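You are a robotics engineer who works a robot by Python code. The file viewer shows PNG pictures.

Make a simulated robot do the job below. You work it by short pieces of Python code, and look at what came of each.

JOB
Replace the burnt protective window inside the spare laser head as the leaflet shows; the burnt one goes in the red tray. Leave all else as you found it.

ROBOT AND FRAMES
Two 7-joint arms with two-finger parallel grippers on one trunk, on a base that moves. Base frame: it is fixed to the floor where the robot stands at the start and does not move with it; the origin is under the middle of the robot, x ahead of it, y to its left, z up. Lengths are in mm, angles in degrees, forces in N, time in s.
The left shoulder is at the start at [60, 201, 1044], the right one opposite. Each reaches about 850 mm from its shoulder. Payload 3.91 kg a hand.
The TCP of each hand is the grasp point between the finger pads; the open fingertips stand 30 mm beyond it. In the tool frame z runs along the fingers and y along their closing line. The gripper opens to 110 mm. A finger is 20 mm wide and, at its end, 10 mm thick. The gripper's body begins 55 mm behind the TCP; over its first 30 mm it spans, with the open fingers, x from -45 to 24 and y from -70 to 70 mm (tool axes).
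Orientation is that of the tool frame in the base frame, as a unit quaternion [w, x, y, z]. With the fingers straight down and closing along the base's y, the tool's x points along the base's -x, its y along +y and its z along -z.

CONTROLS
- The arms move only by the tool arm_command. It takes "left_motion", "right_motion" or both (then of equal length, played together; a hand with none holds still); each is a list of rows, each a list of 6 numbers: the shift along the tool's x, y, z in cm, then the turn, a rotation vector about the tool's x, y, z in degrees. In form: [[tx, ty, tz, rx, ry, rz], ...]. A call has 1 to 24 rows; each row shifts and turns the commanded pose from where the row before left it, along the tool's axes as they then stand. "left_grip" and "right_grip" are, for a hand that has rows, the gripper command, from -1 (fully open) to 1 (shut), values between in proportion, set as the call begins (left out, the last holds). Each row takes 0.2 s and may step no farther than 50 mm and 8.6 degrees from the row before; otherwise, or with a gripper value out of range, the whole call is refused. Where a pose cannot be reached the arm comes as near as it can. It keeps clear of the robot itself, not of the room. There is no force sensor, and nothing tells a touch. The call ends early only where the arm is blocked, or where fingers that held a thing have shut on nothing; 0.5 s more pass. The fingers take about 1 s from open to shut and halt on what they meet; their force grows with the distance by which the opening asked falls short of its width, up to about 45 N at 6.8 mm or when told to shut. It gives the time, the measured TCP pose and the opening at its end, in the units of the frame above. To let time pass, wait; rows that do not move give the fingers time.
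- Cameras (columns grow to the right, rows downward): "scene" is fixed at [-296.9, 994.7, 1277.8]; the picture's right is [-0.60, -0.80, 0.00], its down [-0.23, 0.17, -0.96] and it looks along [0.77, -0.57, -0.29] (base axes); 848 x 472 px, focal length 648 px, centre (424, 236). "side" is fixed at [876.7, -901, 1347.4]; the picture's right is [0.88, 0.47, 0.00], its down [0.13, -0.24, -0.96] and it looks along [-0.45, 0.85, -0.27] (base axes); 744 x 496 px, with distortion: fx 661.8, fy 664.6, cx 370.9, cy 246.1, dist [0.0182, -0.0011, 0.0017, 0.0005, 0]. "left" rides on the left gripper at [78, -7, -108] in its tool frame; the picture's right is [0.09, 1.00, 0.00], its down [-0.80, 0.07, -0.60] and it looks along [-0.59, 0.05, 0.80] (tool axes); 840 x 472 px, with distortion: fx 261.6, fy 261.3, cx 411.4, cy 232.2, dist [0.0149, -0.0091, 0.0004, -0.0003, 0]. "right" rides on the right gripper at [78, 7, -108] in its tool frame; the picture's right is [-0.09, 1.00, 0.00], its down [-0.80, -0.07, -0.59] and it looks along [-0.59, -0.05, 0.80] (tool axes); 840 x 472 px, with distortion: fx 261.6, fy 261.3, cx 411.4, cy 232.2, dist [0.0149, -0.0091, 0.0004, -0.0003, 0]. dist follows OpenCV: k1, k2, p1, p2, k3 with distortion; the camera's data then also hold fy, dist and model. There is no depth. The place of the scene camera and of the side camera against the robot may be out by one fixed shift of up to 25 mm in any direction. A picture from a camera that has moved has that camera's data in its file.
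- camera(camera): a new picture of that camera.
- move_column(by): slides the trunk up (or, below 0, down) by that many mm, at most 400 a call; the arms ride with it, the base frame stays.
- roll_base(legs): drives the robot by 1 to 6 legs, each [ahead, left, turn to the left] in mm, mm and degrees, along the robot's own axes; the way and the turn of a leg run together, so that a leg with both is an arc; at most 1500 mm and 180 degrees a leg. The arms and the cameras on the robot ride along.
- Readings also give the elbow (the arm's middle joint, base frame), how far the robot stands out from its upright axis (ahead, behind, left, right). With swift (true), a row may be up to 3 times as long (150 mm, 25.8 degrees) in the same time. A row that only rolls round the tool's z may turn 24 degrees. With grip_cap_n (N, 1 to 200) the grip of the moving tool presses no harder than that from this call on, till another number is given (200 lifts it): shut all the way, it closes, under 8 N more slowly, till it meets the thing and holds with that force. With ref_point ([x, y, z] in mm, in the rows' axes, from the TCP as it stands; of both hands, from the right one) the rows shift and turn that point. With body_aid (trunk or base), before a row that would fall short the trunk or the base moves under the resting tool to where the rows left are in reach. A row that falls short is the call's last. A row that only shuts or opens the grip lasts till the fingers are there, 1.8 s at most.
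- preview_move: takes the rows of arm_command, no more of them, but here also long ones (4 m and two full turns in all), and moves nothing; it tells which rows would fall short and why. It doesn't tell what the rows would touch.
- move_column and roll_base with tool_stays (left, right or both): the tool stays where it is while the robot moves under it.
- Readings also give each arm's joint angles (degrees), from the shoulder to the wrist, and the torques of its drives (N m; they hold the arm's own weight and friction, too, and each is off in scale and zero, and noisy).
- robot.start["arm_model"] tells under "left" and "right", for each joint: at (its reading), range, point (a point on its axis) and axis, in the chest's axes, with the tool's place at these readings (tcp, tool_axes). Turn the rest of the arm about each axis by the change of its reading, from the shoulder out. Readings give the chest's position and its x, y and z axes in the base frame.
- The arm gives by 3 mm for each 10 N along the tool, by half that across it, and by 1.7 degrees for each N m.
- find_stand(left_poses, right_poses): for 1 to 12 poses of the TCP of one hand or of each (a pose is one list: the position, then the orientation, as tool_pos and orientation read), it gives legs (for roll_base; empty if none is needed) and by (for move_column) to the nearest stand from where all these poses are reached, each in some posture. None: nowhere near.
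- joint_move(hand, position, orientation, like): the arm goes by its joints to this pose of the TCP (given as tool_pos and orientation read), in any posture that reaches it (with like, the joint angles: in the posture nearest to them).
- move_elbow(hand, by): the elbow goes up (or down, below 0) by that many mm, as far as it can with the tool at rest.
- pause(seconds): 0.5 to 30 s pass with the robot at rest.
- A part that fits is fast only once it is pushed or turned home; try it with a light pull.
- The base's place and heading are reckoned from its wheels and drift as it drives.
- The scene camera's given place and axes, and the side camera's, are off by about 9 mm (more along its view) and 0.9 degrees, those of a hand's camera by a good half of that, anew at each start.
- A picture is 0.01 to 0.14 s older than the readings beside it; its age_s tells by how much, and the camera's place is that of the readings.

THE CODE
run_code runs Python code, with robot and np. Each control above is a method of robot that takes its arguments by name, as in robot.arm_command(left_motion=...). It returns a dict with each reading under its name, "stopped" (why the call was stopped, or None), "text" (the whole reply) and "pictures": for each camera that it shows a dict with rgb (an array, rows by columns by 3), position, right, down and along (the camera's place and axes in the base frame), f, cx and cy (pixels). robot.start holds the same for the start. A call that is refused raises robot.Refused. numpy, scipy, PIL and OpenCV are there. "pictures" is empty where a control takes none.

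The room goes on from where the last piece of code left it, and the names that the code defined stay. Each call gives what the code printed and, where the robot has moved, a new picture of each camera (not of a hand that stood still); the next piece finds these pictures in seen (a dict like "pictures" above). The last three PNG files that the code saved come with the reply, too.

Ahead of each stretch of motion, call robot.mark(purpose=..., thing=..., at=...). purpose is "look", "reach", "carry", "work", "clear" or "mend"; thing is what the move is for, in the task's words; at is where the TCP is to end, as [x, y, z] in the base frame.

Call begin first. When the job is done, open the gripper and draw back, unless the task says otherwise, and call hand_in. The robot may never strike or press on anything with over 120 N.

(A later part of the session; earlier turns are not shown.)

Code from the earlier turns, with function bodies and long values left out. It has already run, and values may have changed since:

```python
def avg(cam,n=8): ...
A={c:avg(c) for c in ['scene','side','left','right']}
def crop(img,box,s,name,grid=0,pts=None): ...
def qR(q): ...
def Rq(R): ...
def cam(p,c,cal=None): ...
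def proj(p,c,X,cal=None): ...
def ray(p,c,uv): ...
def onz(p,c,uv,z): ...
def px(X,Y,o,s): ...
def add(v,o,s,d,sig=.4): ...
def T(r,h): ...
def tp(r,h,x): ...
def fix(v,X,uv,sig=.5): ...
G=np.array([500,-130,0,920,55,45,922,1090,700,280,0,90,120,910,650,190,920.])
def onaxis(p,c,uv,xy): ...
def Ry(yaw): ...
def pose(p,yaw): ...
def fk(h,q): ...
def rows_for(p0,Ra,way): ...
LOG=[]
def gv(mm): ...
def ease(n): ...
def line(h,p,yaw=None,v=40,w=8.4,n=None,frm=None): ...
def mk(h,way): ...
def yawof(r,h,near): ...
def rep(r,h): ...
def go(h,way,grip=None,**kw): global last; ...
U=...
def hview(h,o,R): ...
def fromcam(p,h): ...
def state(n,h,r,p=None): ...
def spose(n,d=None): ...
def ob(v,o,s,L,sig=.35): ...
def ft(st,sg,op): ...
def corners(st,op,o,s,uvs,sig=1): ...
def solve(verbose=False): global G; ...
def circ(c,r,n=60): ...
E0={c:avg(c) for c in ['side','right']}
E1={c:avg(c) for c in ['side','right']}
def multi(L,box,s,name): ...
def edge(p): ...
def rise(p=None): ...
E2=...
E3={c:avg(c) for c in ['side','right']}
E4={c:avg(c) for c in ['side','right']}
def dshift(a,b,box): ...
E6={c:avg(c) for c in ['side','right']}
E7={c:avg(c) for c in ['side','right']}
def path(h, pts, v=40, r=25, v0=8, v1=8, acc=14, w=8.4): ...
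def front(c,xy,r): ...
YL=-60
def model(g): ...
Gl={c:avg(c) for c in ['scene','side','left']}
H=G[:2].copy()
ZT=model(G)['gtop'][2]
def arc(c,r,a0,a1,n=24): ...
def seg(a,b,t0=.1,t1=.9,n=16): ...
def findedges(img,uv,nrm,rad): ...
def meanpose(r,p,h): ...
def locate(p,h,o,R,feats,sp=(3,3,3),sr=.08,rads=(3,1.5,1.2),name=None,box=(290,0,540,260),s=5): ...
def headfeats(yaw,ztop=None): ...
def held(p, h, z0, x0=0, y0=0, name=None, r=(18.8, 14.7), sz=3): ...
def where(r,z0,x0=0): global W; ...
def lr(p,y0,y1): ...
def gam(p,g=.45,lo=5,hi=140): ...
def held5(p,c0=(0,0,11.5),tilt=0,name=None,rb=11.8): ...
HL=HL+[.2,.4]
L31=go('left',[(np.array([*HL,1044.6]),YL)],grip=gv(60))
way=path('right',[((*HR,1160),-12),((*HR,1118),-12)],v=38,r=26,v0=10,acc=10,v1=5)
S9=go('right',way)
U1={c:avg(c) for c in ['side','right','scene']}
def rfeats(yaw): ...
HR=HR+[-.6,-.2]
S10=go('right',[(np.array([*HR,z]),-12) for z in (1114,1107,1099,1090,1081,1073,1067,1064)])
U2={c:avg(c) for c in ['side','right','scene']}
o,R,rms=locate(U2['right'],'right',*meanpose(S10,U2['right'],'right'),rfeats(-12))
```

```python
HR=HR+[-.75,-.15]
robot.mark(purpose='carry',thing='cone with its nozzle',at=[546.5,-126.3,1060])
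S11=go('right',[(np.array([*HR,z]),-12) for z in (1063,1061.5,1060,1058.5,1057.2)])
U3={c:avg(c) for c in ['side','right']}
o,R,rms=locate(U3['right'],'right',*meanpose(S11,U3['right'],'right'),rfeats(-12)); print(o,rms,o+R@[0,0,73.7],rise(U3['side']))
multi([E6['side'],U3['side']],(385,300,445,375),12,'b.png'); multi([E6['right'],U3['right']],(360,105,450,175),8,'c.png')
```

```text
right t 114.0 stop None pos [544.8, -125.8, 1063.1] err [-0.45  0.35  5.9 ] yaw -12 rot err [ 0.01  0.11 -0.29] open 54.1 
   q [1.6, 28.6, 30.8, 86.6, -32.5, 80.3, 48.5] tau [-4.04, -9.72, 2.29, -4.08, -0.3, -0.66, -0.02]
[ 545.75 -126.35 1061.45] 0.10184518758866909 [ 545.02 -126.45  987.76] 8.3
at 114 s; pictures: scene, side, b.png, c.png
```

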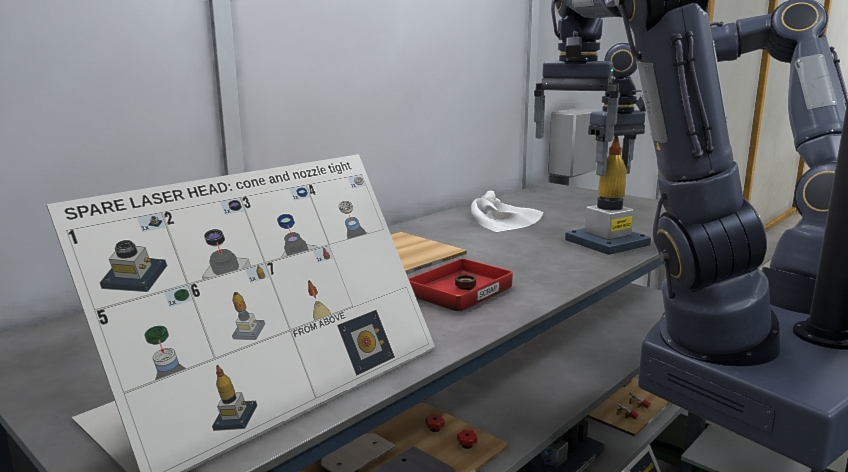

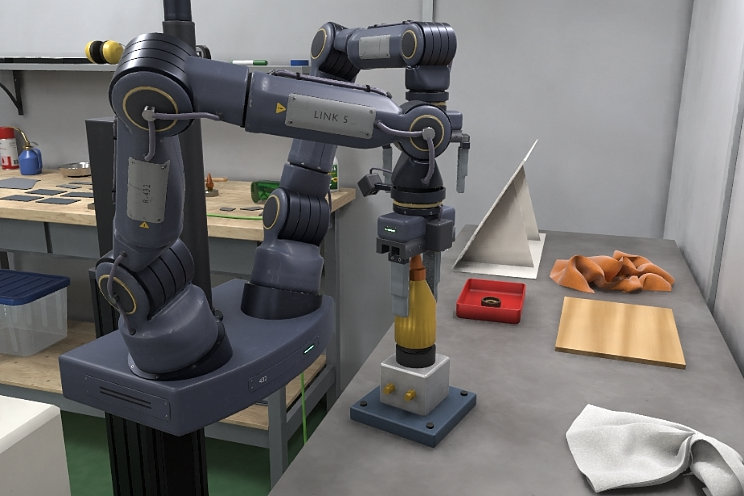

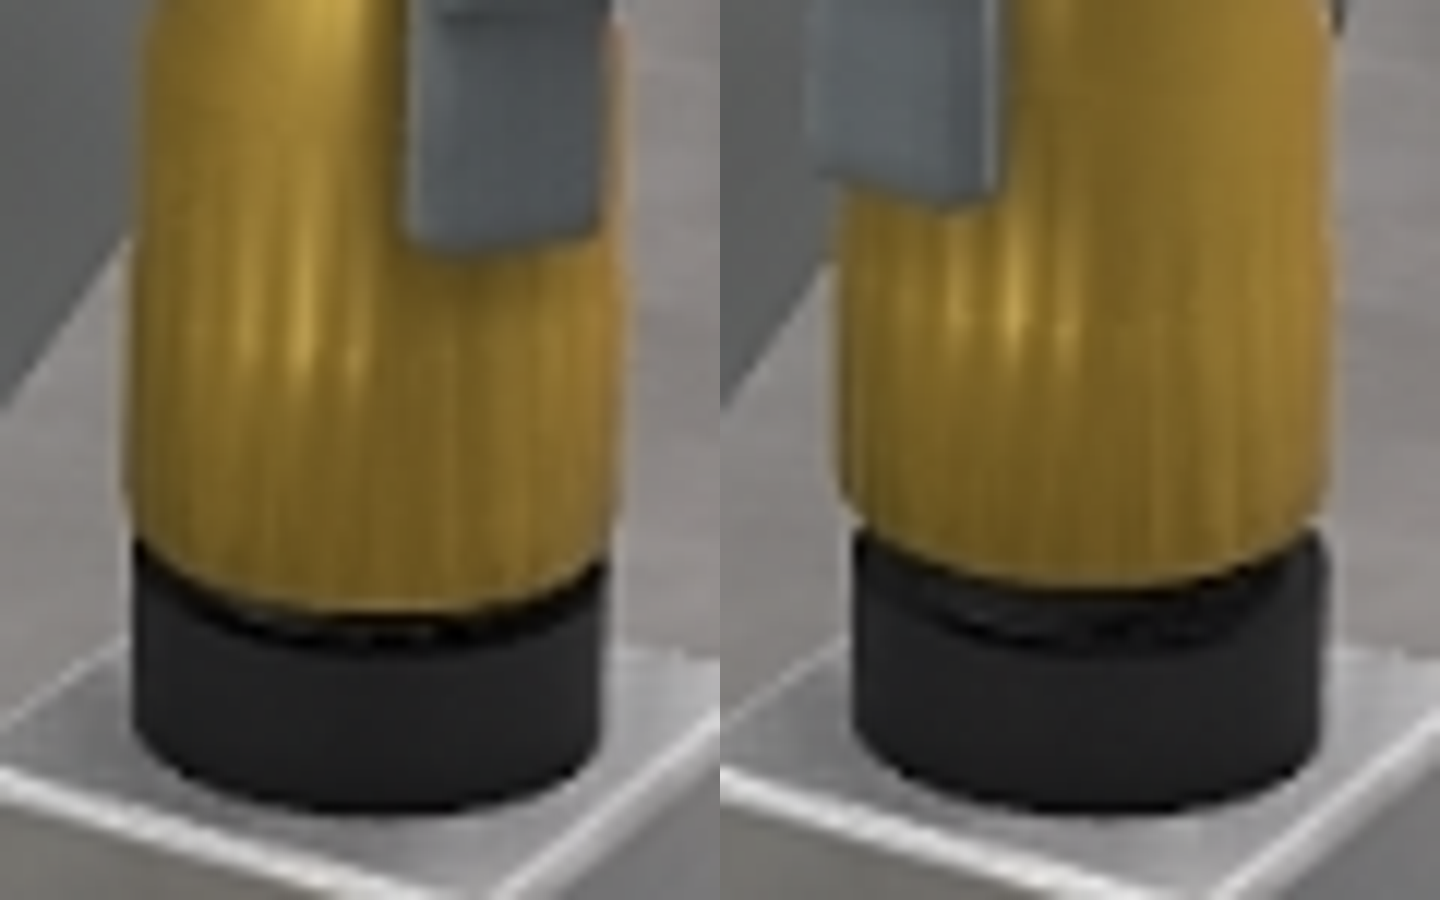

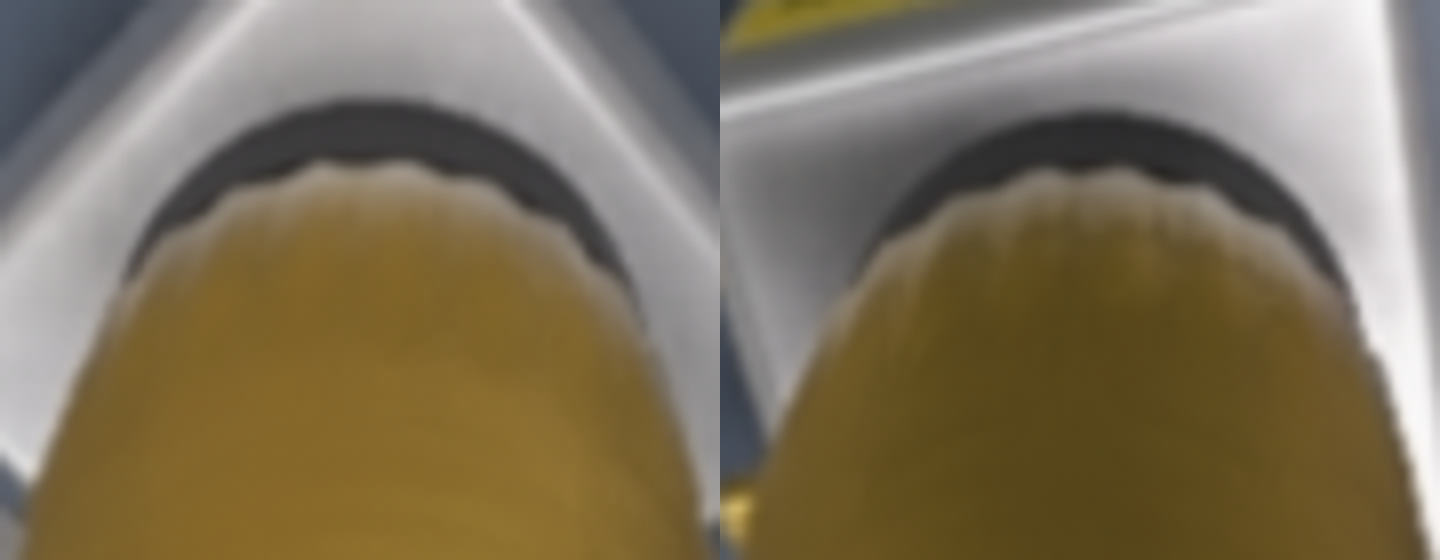

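```python
def conex(p):
    g=p['rgb'].astype(float); y=(g[:,:,0]-g[:,:,2])[328:338].mean(0); out=[]
    for a,b in ((390,399),(432,442)):
        s=y[a:b+1]; w=np.clip((s-s[0])/(s[-1]-s[0]),0,1); out.append(b+.5-w.sum())
    return np.mean(out)
cx0=conex(A['side']); print([round((conex(p['side'])-cx0)*1.32,2) for p in (E1,E2,E4,E6,E7,U2,U3)])
def cstat():
    global U
    U={c:avg(c) for c in ['side','right']}; rs=rise(U['side']); print('   rise',rs,'side offset',round((conex(U['side'])-cx0)*1.32,2)); return rs
HR=HR+[.55,0]
robot.mark(purpose='mend',thing='cone with its nozzle',at=[546.5,-126.3,1061.5])
S12=go('right',[(np.array([*HR,z]),-12) for z in (1059.5,1060,1059.7)]); cstat()
multi([E6['side'],U['side']],(385,300,445,375),12,'b.png'); multi([E6['right'],U['right']],(360,105,450,175),8,'c.png')
```

```text
[np.float64(-0.1), np.float64(-0.15), np.float64(-0.18), np.float64(-0.15), np.float64(-0.82), np.float64(0.25), np.float64(-1.27)]
right t 114.7 stop None pos [546.4, -125.1, 1059.8] err [0.6  1.05 0.1 ] yaw -12 rot err [-0.09  0.24 -0.17] open 54.1 
   q [1.7, 28.8, 30.7, 86.6, -32.5, 80.1, 48.4] tau [-4.64, -14.69, 4.32, -6.19, 0.16, 0.1, -0.1]
   rise 5.6 side offset -0.16
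at 115 s; pictures: scene, side, b.png, c.png
```

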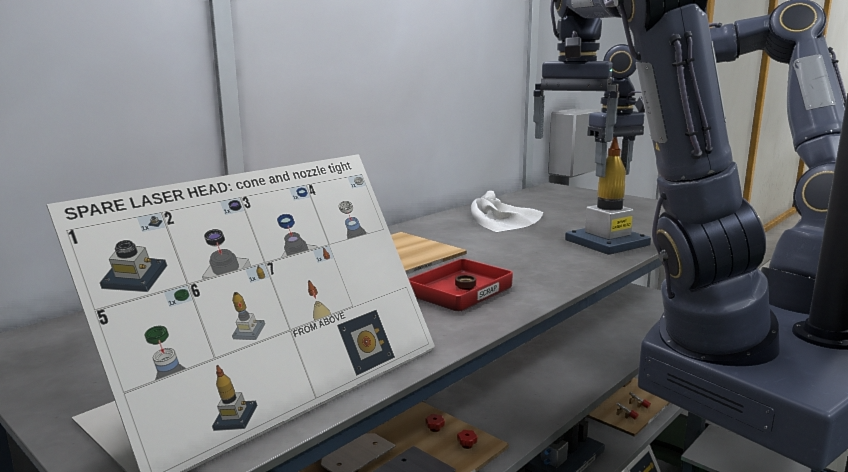

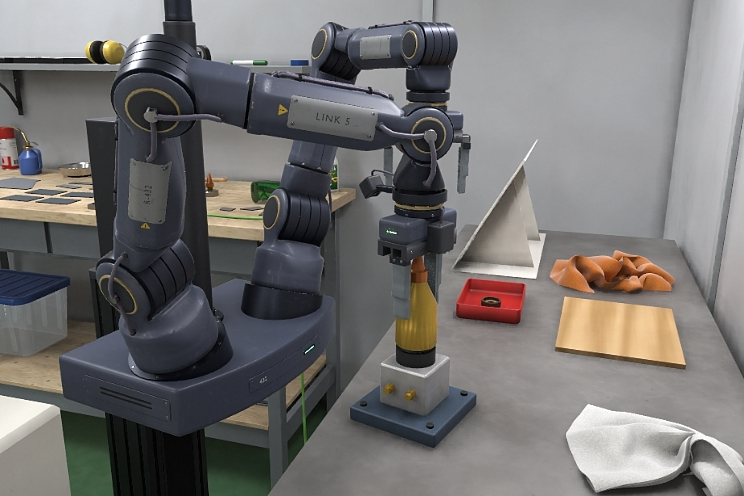

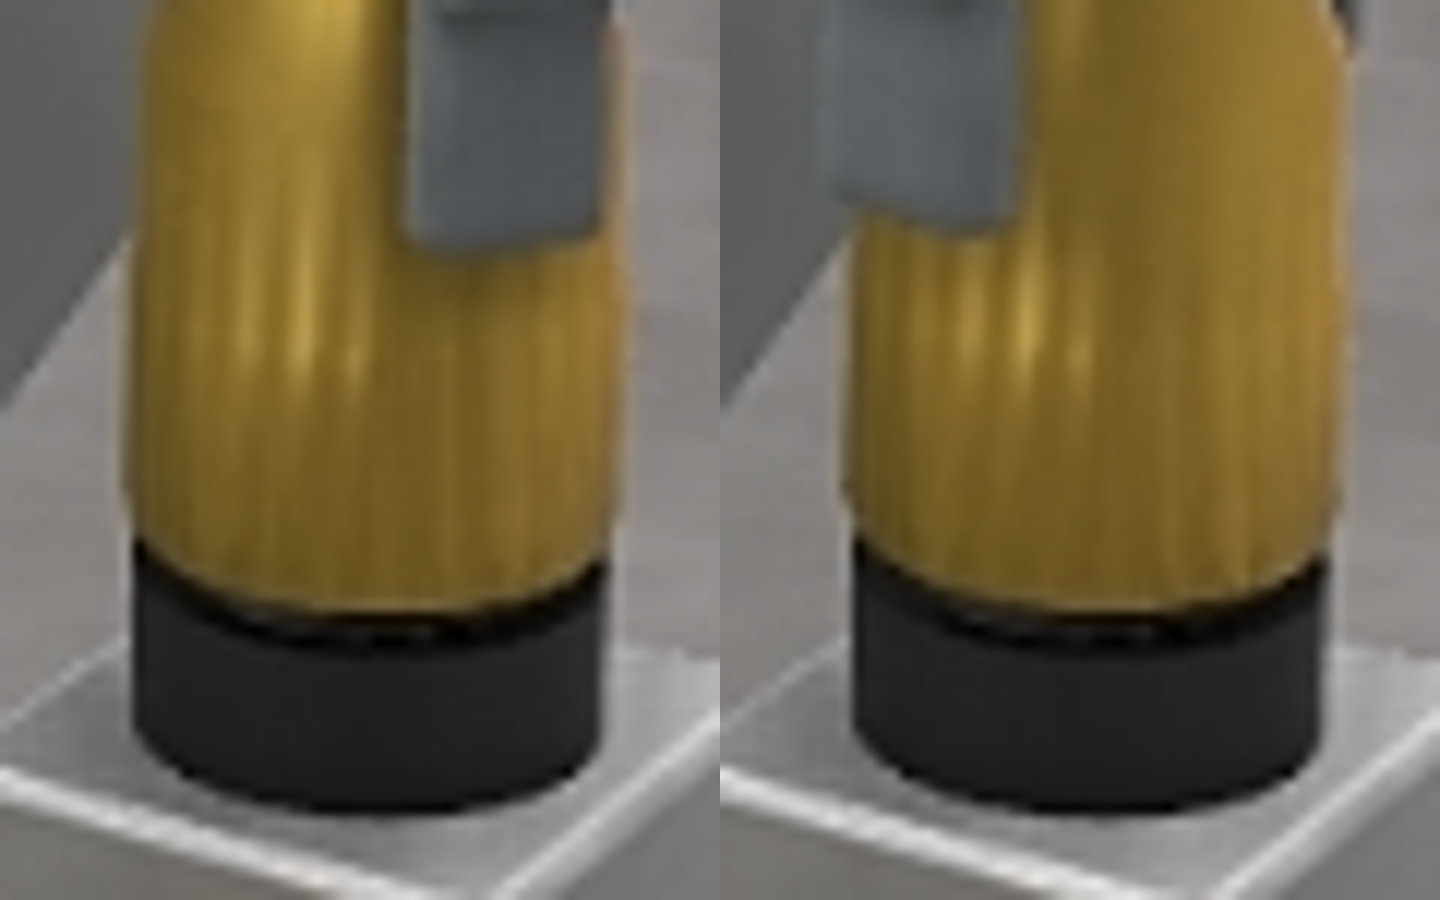

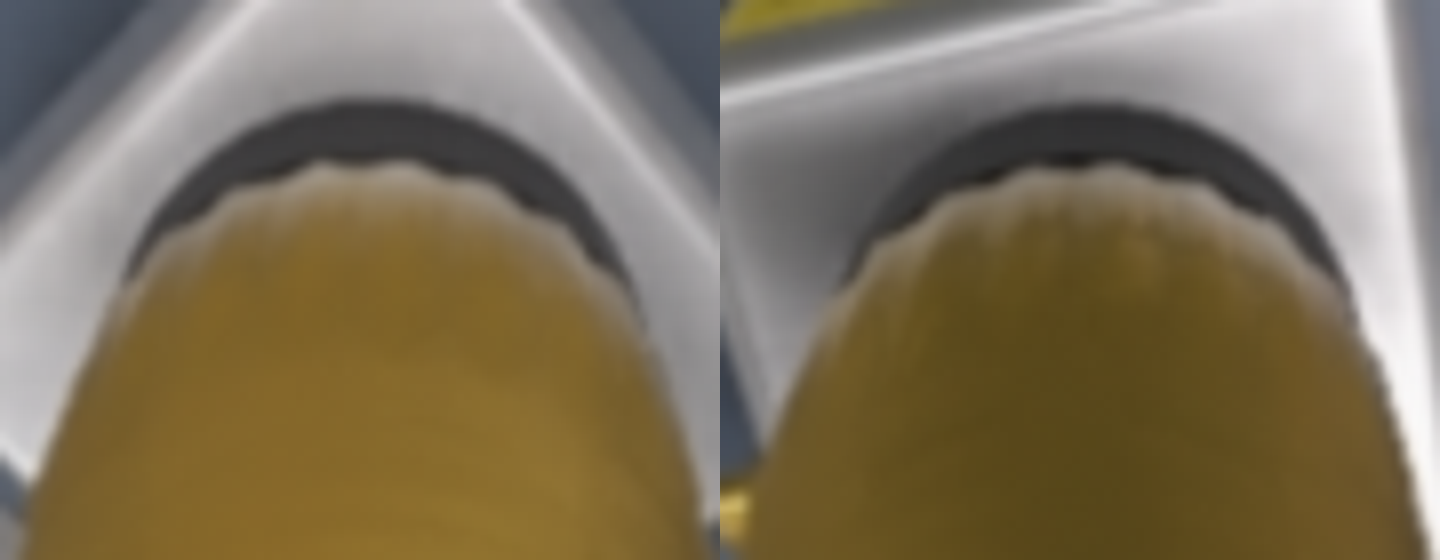

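```python
robot.mark(purpose='work',thing='cone (screw on)',at=[546.5,-126.3,1059])
way=line('right',(*HR,1057.2),-135,w=18,frm=((*HR,1057.9),-12))
S13=go('right',way); cstat(); TH=123
multi([E6['side'],U['side']],(385,300,445,375),12,'b.png'); multi([E6['right'],U['right']],(330,100,490,280),5,'c.png')
```

```text
right t 116.9 stop None pos [546.8, -125.1, 1059.3] err [1.   1.05 2.1 ] yaw -135.0 rot err [ 0.19 -0.17 -0.44] open 54.1 
   q [-14.7, 26.1, 6.8, 87.0, -22.3, 75.5, 163.6] tau [-4.25, -11.0, 1.79, -4.54, -0.02, 0.61, 0.03]
   rise 5.07 side offset -0.17
at 117 s; pictures: scene, right, side, b.png, c.png
```

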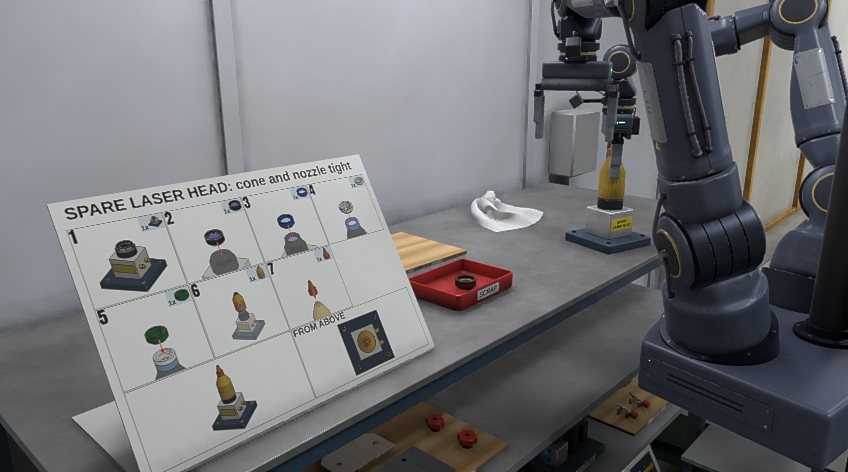

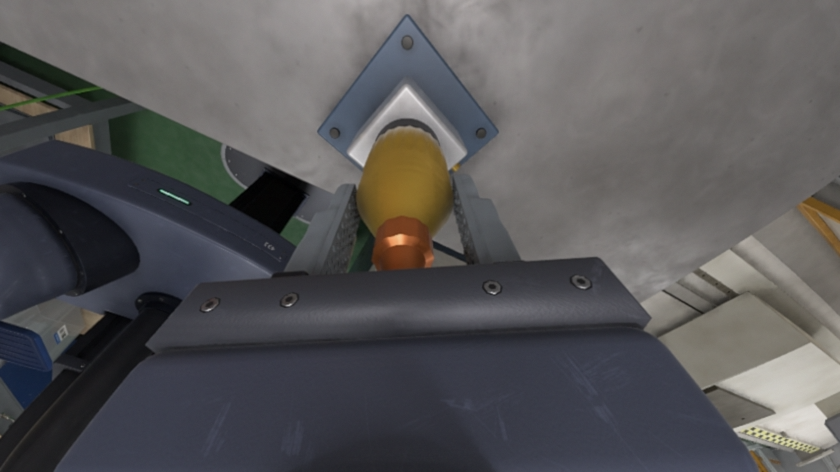

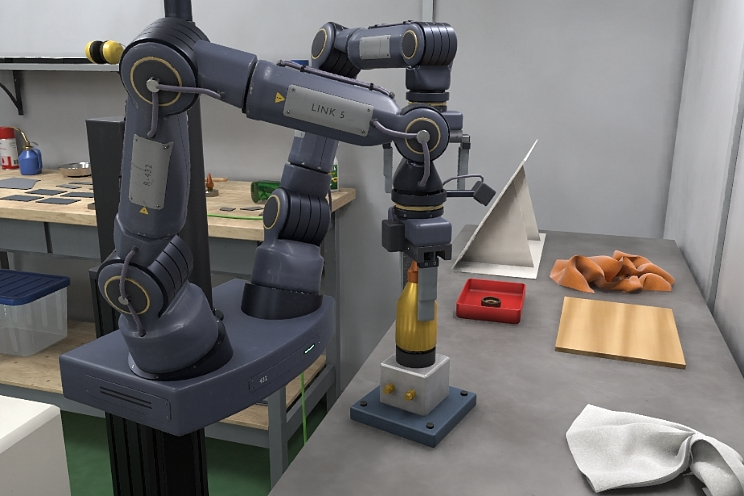

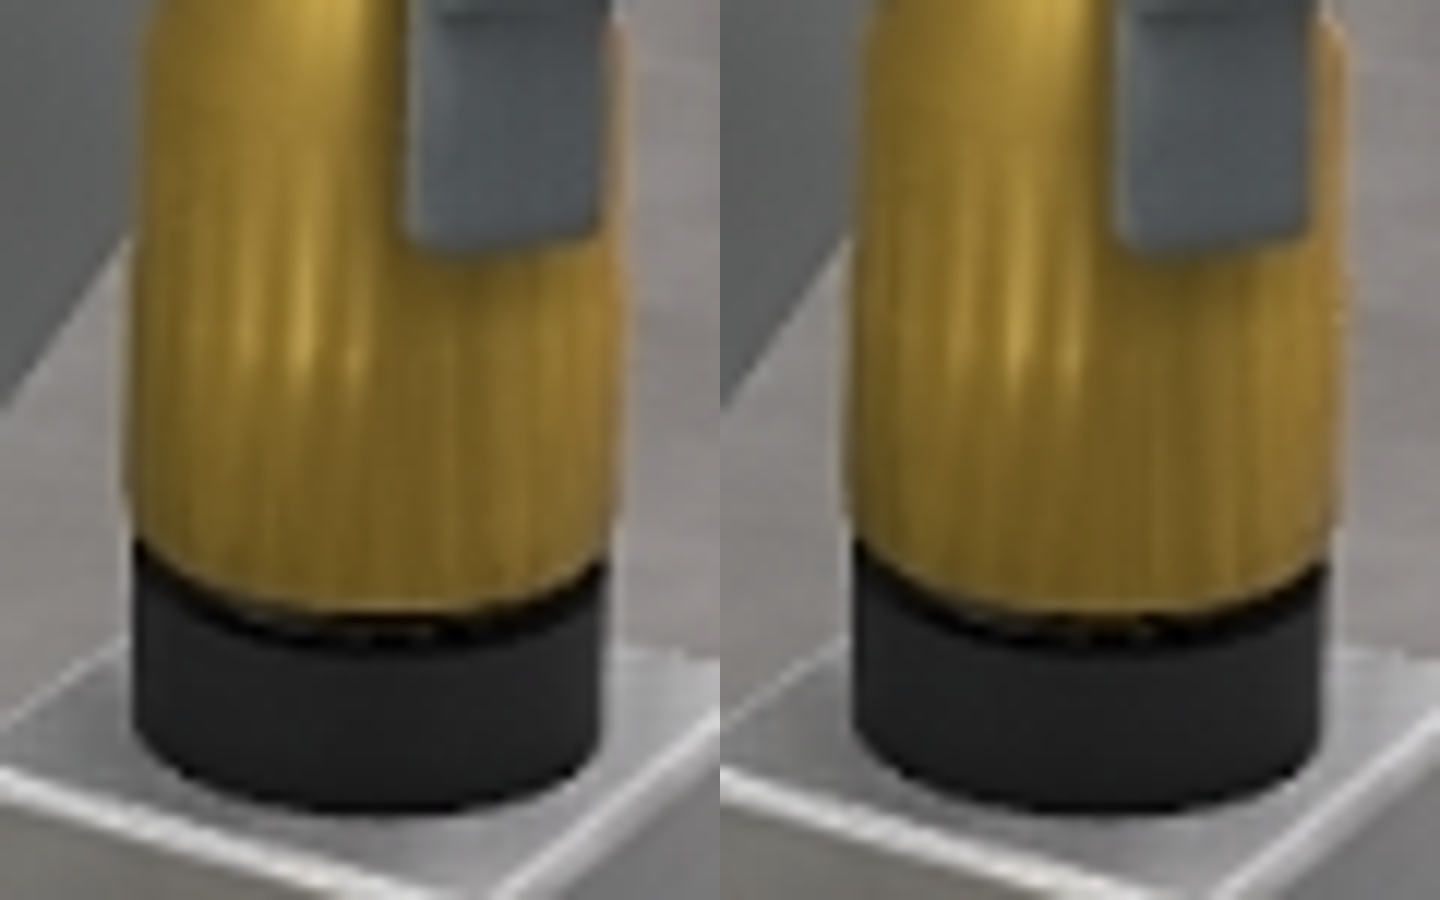

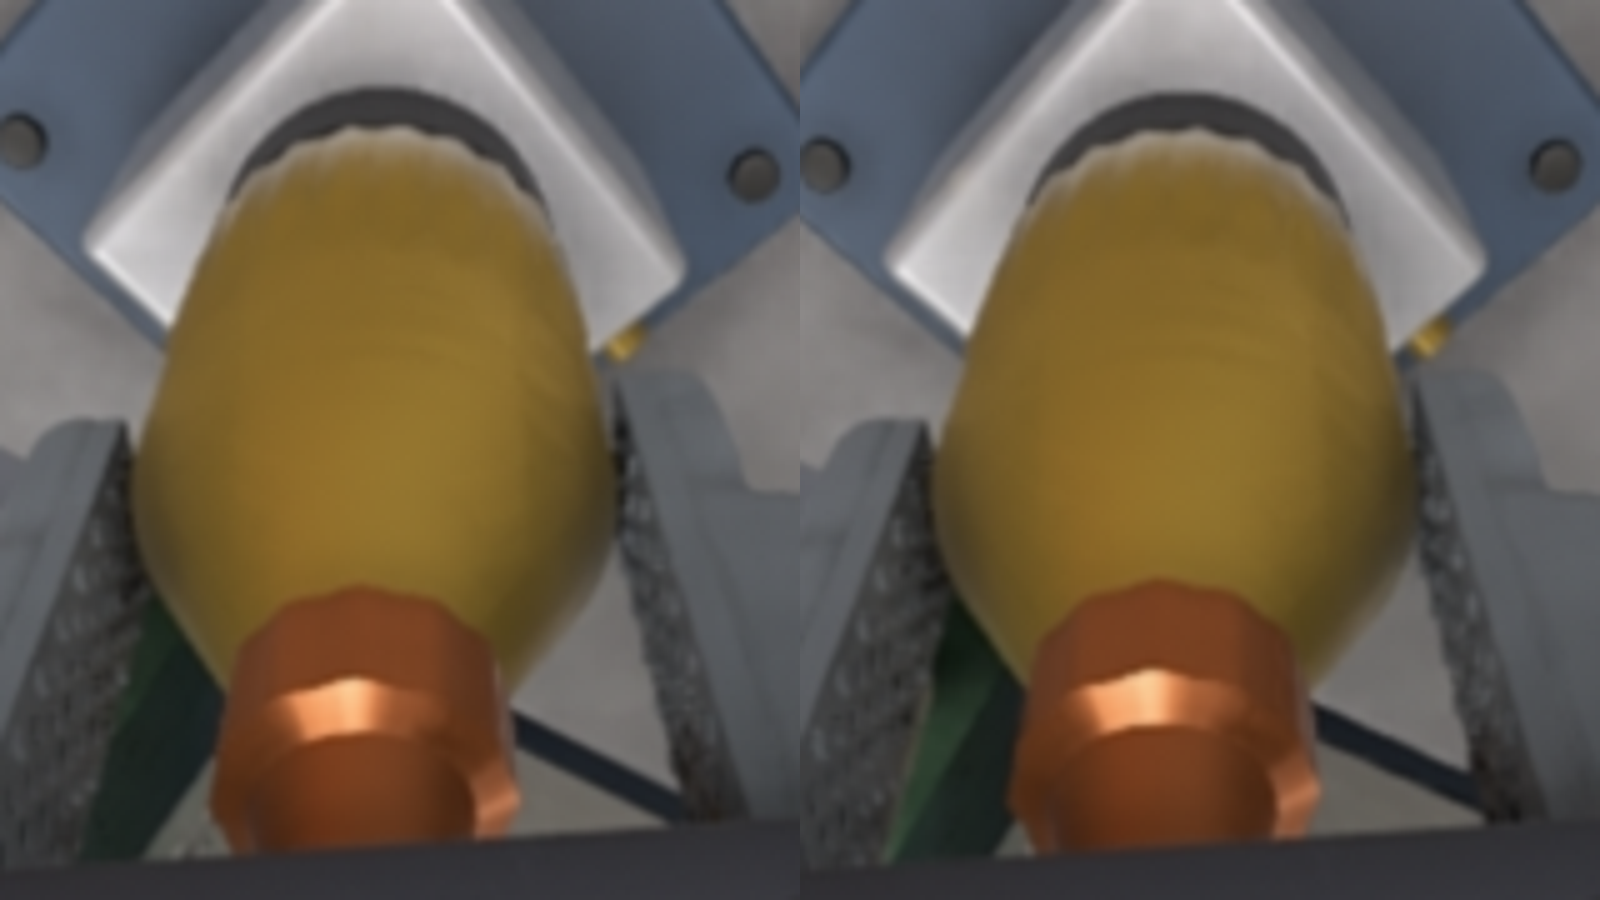

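```python
HR=np.array([545.9,-126.4]); rs=5.07
for i in range(2):
    z=1054.3+rs
    robot.mark(purpose='reach',thing='cone (new grip for the next stroke)',at=[546.5,-126.3,round(z+1.5,1)])
    go('right',[(np.array([*HR,z-.7]),-135)],grip=gv(68))
    r=go('right',line('right',(*HR,z),210,w=23.5)); assert not r['stopped']
    go('right',[(np.array([*HR,z]),210)],grip=1); cstat(); Ua=U
    robot.mark(purpose='work',thing='cone (screw on)',at=[546.5,-126.3,round(z-.2,1)])
    r=go('right',line('right',(*HR,z-1.9),-135,w=20)); TH+=345; rs=cstat()
    if r['stopped'] or abs(r['right_joint torques'][6])>.3: break
multi([E3['side'],U['side']],(385,300,445,375),12,'b.png'); multi([Ua['right'],U['right']],(330,100,490,280),5,'c.png')
```

```text
right t 117.6 stop None pos [545.2, -127.4, 1061.2] err [-0.7  -1.    2.53] yaw -135 rot err [ 0.3  -0.12 -0.48] open 68.2 
   q [-14.7, 25.8, 6.8, 87.2, -22.3, 75.6, 163.6] tau [-4.15, -10.73, 2.44, -5.68, -0.06, -0.02, -0.08]
right t 121.4 stop None pos [546.1, -126.6, 1061.1] err [ 0.2  -0.2   1.73] yaw 210.0 rot err [ 0.05  0.25 -0.2 ] open 68.2 
   q [23.2, 44.9, 71.9, 86.8, -55.3, 95.5, -157.7] tau [-4.8, -13.08, 5.83, -3.03, -0.02, -0.1, -0.02]
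right t 122.7 stop None pos [545.5, -126.7, 1059.1] err [-0.4  -0.3  -0.27] yaw 210 rot err [ 0.19  0.17 -0.2 ] open 55.2 
   q [23.2, 44.9, 71.9, 86.9, -55.2, 95.4, -157.7] tau [-5.72, -13.97, 5.95, -3.78, -0.04, -0.46, -0.04]
   rise 5.01 side offset -0.19
right t 127.1 stop None pos [546.9, -127.7, 1058.5] err [ 1.   -1.3   1.03] yaw -135.0 rot err [ 0.06  0.15 -0.44] open 55.2 
   q [-14.8, 26.2, 6.6, 87.0, -22.2, 75.7, 163.6] tau [-5.66, -11.69, 2.88, -5.89, 0.38, -0.57, 0.07]
   rise 3.24 side offset -0.16
right t 127.9 stop None pos [547.0, -127.2, 1059.0] err [ 1.1  -0.8   2.16] yaw -135 rot err [ 0.06  0.15 -0.44] open 68.4 
   q [-14.8, 26.3, 6.5, 86.8, -22.2, 75.7, 163.6] tau [-3.93, -10.82, 2.54, -5.43, -0.01, -0.09, -0.05]
right t 131.6 stop None pos [546.7, -127.4, 1058.9] err [ 0.8  -1.    1.36] yaw 210.0 rot err [ 0.05  0.25 -0.2 ] open 68.4 
   q [23.3, 45.1, 71.8, 87.1, -55.5, 95.2, -157.6] tau [-5.49, -13.66, 5.89, -3.44, -0.02, -0.01, 0.01]
right t 132.8 stop None pos [546.2, -127.3, 1059.2] err [ 0.3  -0.9   1.66] yaw 210 rot err [ 0.05  0.25 -0.34] open 54.0 
   q [23.2, 45.0, 71.7, 87.0, -55.3, 95.2, -157.4] tau [-5.86, -13.78, 5.76, -3.52, -0.17, -0.44, 0.03]
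   rise 3.22 side offset -0.13
right t 137.2 stop None pos [546.4, -126.1, 1056.8] err [0.5  0.3  1.16] yaw -135.0 rot err [-0.09  0.21 -0.69] open 53.7 
   q [-13.9, 26.4, 7.8, 87.2, -22.9, 75.5, 164.4] tau [-4.31, -11.26, 1.87, -4.43, 0.08, 0.08, 0.04]
   rise 1.45 side offset -0.1
at 137 s; pictures: scene, right, side, b.png, c.png
```

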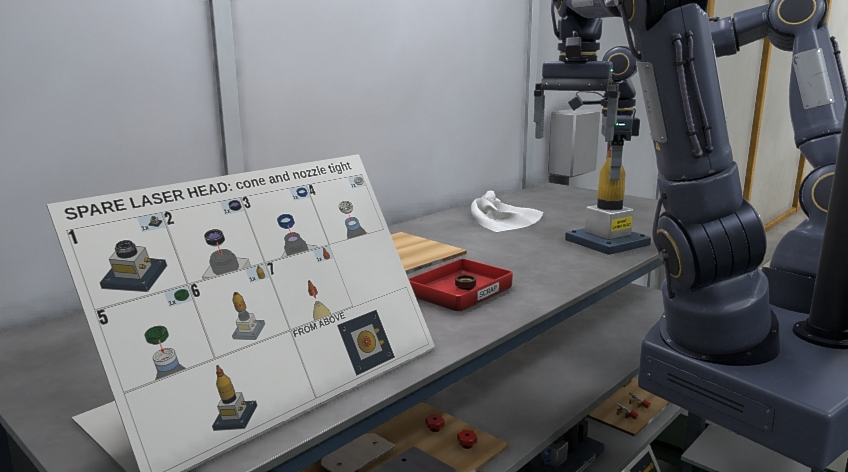

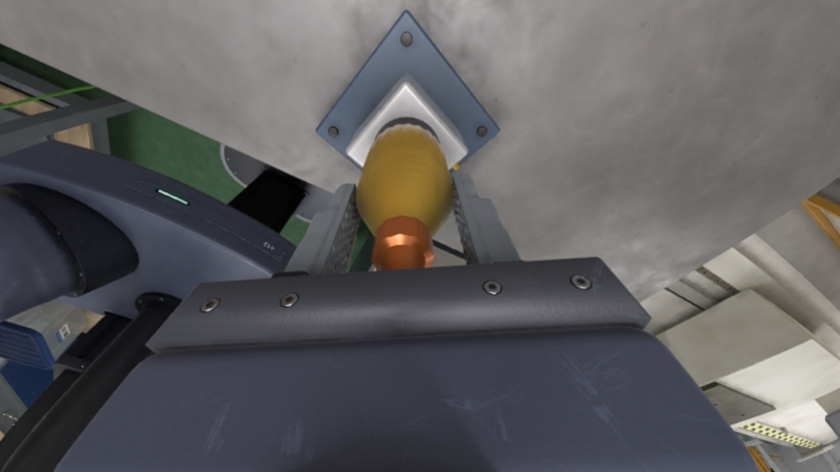

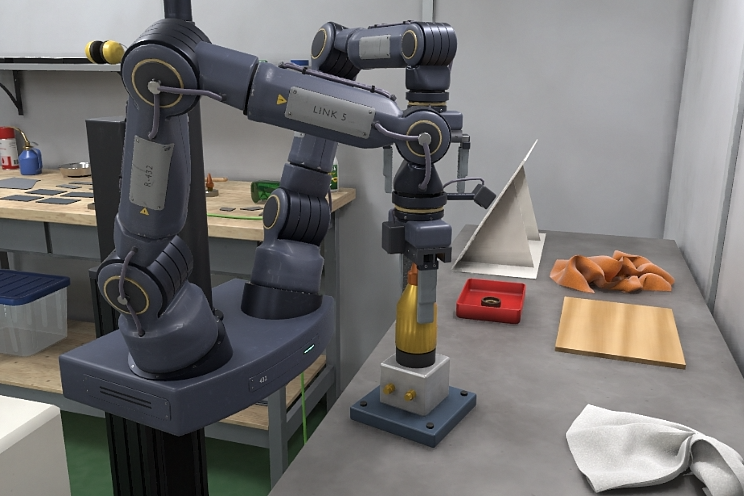

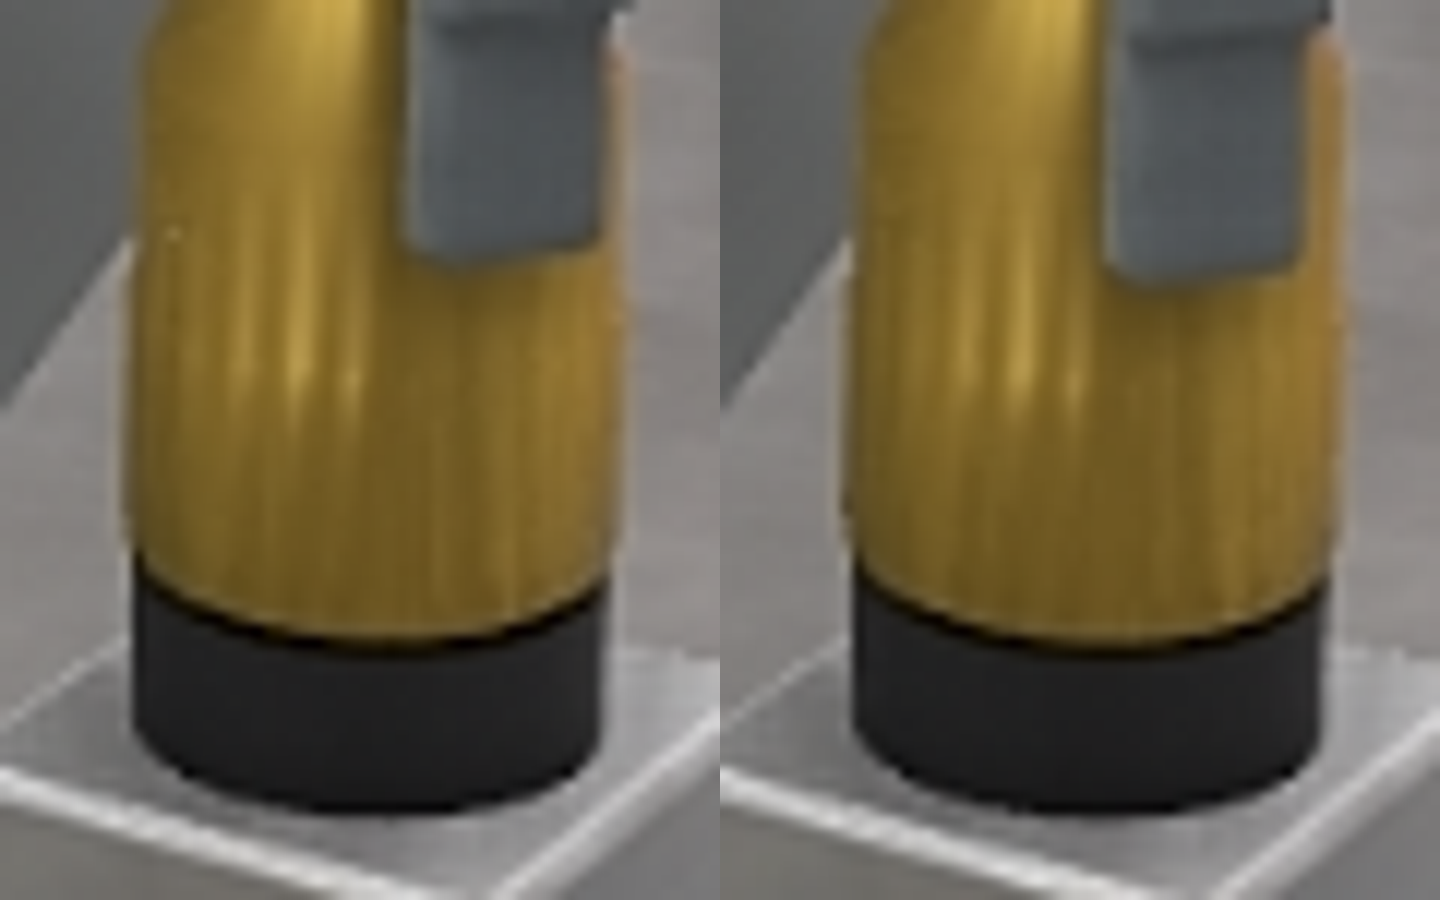

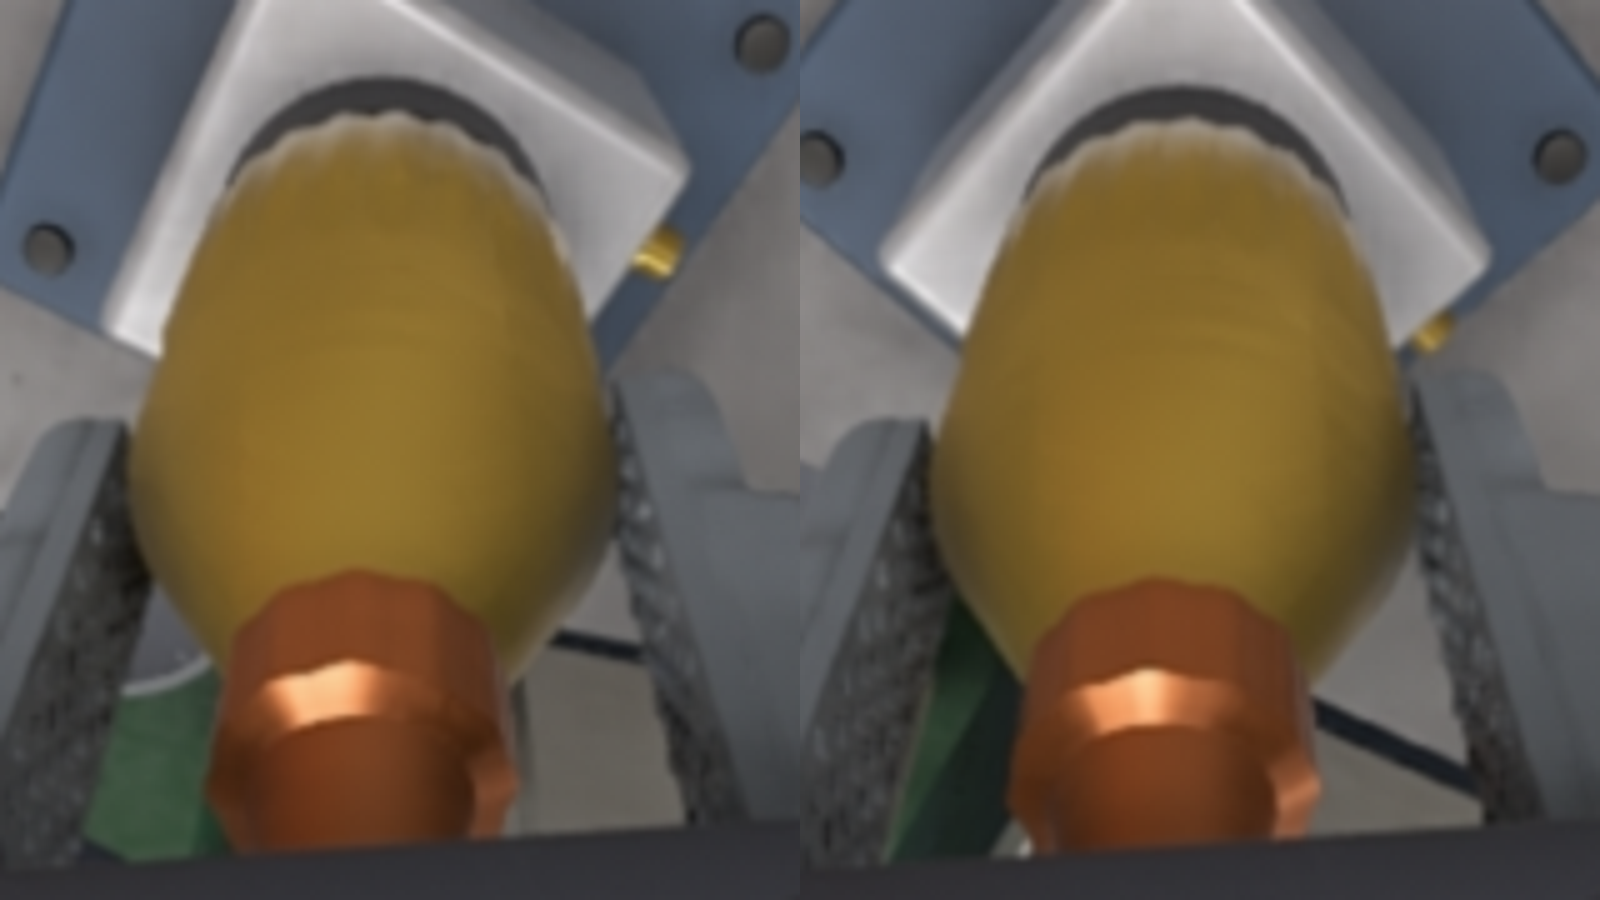

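```python
z=1054.2+rs
robot.mark(purpose='reach',thing='cone (new grip for the last stroke)',at=[546.5,-126.3,round(z+1.5,1)])
go('right',[(np.array([*HR,z]),-135)],grip=gv(68))
r=go('right',line('right',(*HR,z),210,w=23.5)); assert not r['stopped']
go('right',[(np.array([*HR,z]),210)],grip=1); cstat(); Ua=U
robot.mark(purpose='work',thing='cone (screw tight)',at=[546.5,-126.3,1055.5])
r=go('right',line('right',(*HR,z-1.3),-25,w=20)); rs=cstat(); yaw=-25
while abs(r['right_joint torques'][6])<.2 and yaw>-120 and not r['stopped']:
    yaw-=12; r=go('right',line('right',(*HR,z-1.4),yaw,n=2)); rs=cstat()
multi([E0['side'],U['side']],(385,300,445,375),12,'b.png'); multi([Ua['right'],U['right']],(330,100,490,280),5,'c.png')
```

```text
right t 138.0 stop None pos [546.3, -125.4, 1055.5] err [ 0.4   1.   -0.15] yaw -135 rot err [-0.09  0.21 -0.69] open 67.6 
   q [-13.9, 26.5, 7.8, 87.2, -22.9, 75.5, 164.5] tau [-4.58, -10.79, 2.66, -5.42, 0.06, 0.02, -0.02]
right t 141.9 stop None pos [547.2, -128.7, 1056.4] err [ 1.3  -2.3   0.75] yaw 210.0 rot err [ 0.03 -0.11 -0.45] open 67.6 
   q [23.5, 45.3, 72.2, 87.2, -55.9, 95.3, -157.3] tau [-5.0, -13.76, 5.66, -3.21, 0.08, 0.0, -0.04]
right t 143.1 stop None pos [546.9, -125.2, 1057.4] err [1.   1.2  1.75] yaw 210 rot err [ 0.11  0.03 -0.57] open 55.4 
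   q [23.4, 45.4, 72.0, 87.0, -55.7, 95.3, -157.1] tau [-3.83, -13.5, 4.58, -3.71, -0.51, 0.07, 0.01]
   rise 1.3 side offset -0.13
right t 146.3 stop None pos [547.1, -126.1, 1056.0] err [1.2  0.3  1.65] yaw -25.0 rot err [-0.11  0.02 -0.77] open 55.4 
   q [0.2, 28.5, 28.2, 87.2, -31.8, 78.8, 61.4] tau [-3.68, -11.91, 2.1, -3.99, 0.1, 0.73, 0.01]
   rise 0.2 side offset -0.1
right t 147.2 stop None pos [547.1, -126.1, 1056.0] err [1.2  0.3  1.75] yaw -37.0 rot err [-0.07  0.14 -0.67] open 55.4 
   q [-1.5, 28.2, 25.7, 87.2, -30.7, 78.3, 72.3] tau [-4.13, -11.74, 2.23, -4.15, 0.05, 0.34, 0.17]
   rise 0.21 side offset -0.17
right t 147.9 stop None pos [547.0, -126.1, 1055.9] err [1.1  0.3  1.65] yaw -49.0 rot err [-0.15 -0.06  0.07] open 55.4 
   q [-3.2, 27.8, 23.2, 87.2, -29.6, 77.9, 83.0] tau [-4.72, -11.55, 2.86, -3.52, 0.72, 0.51, 0.35]
   rise 0.12 side offset -0.1
at 148 s; pictures: scene, right, side, b.png, c.png
```

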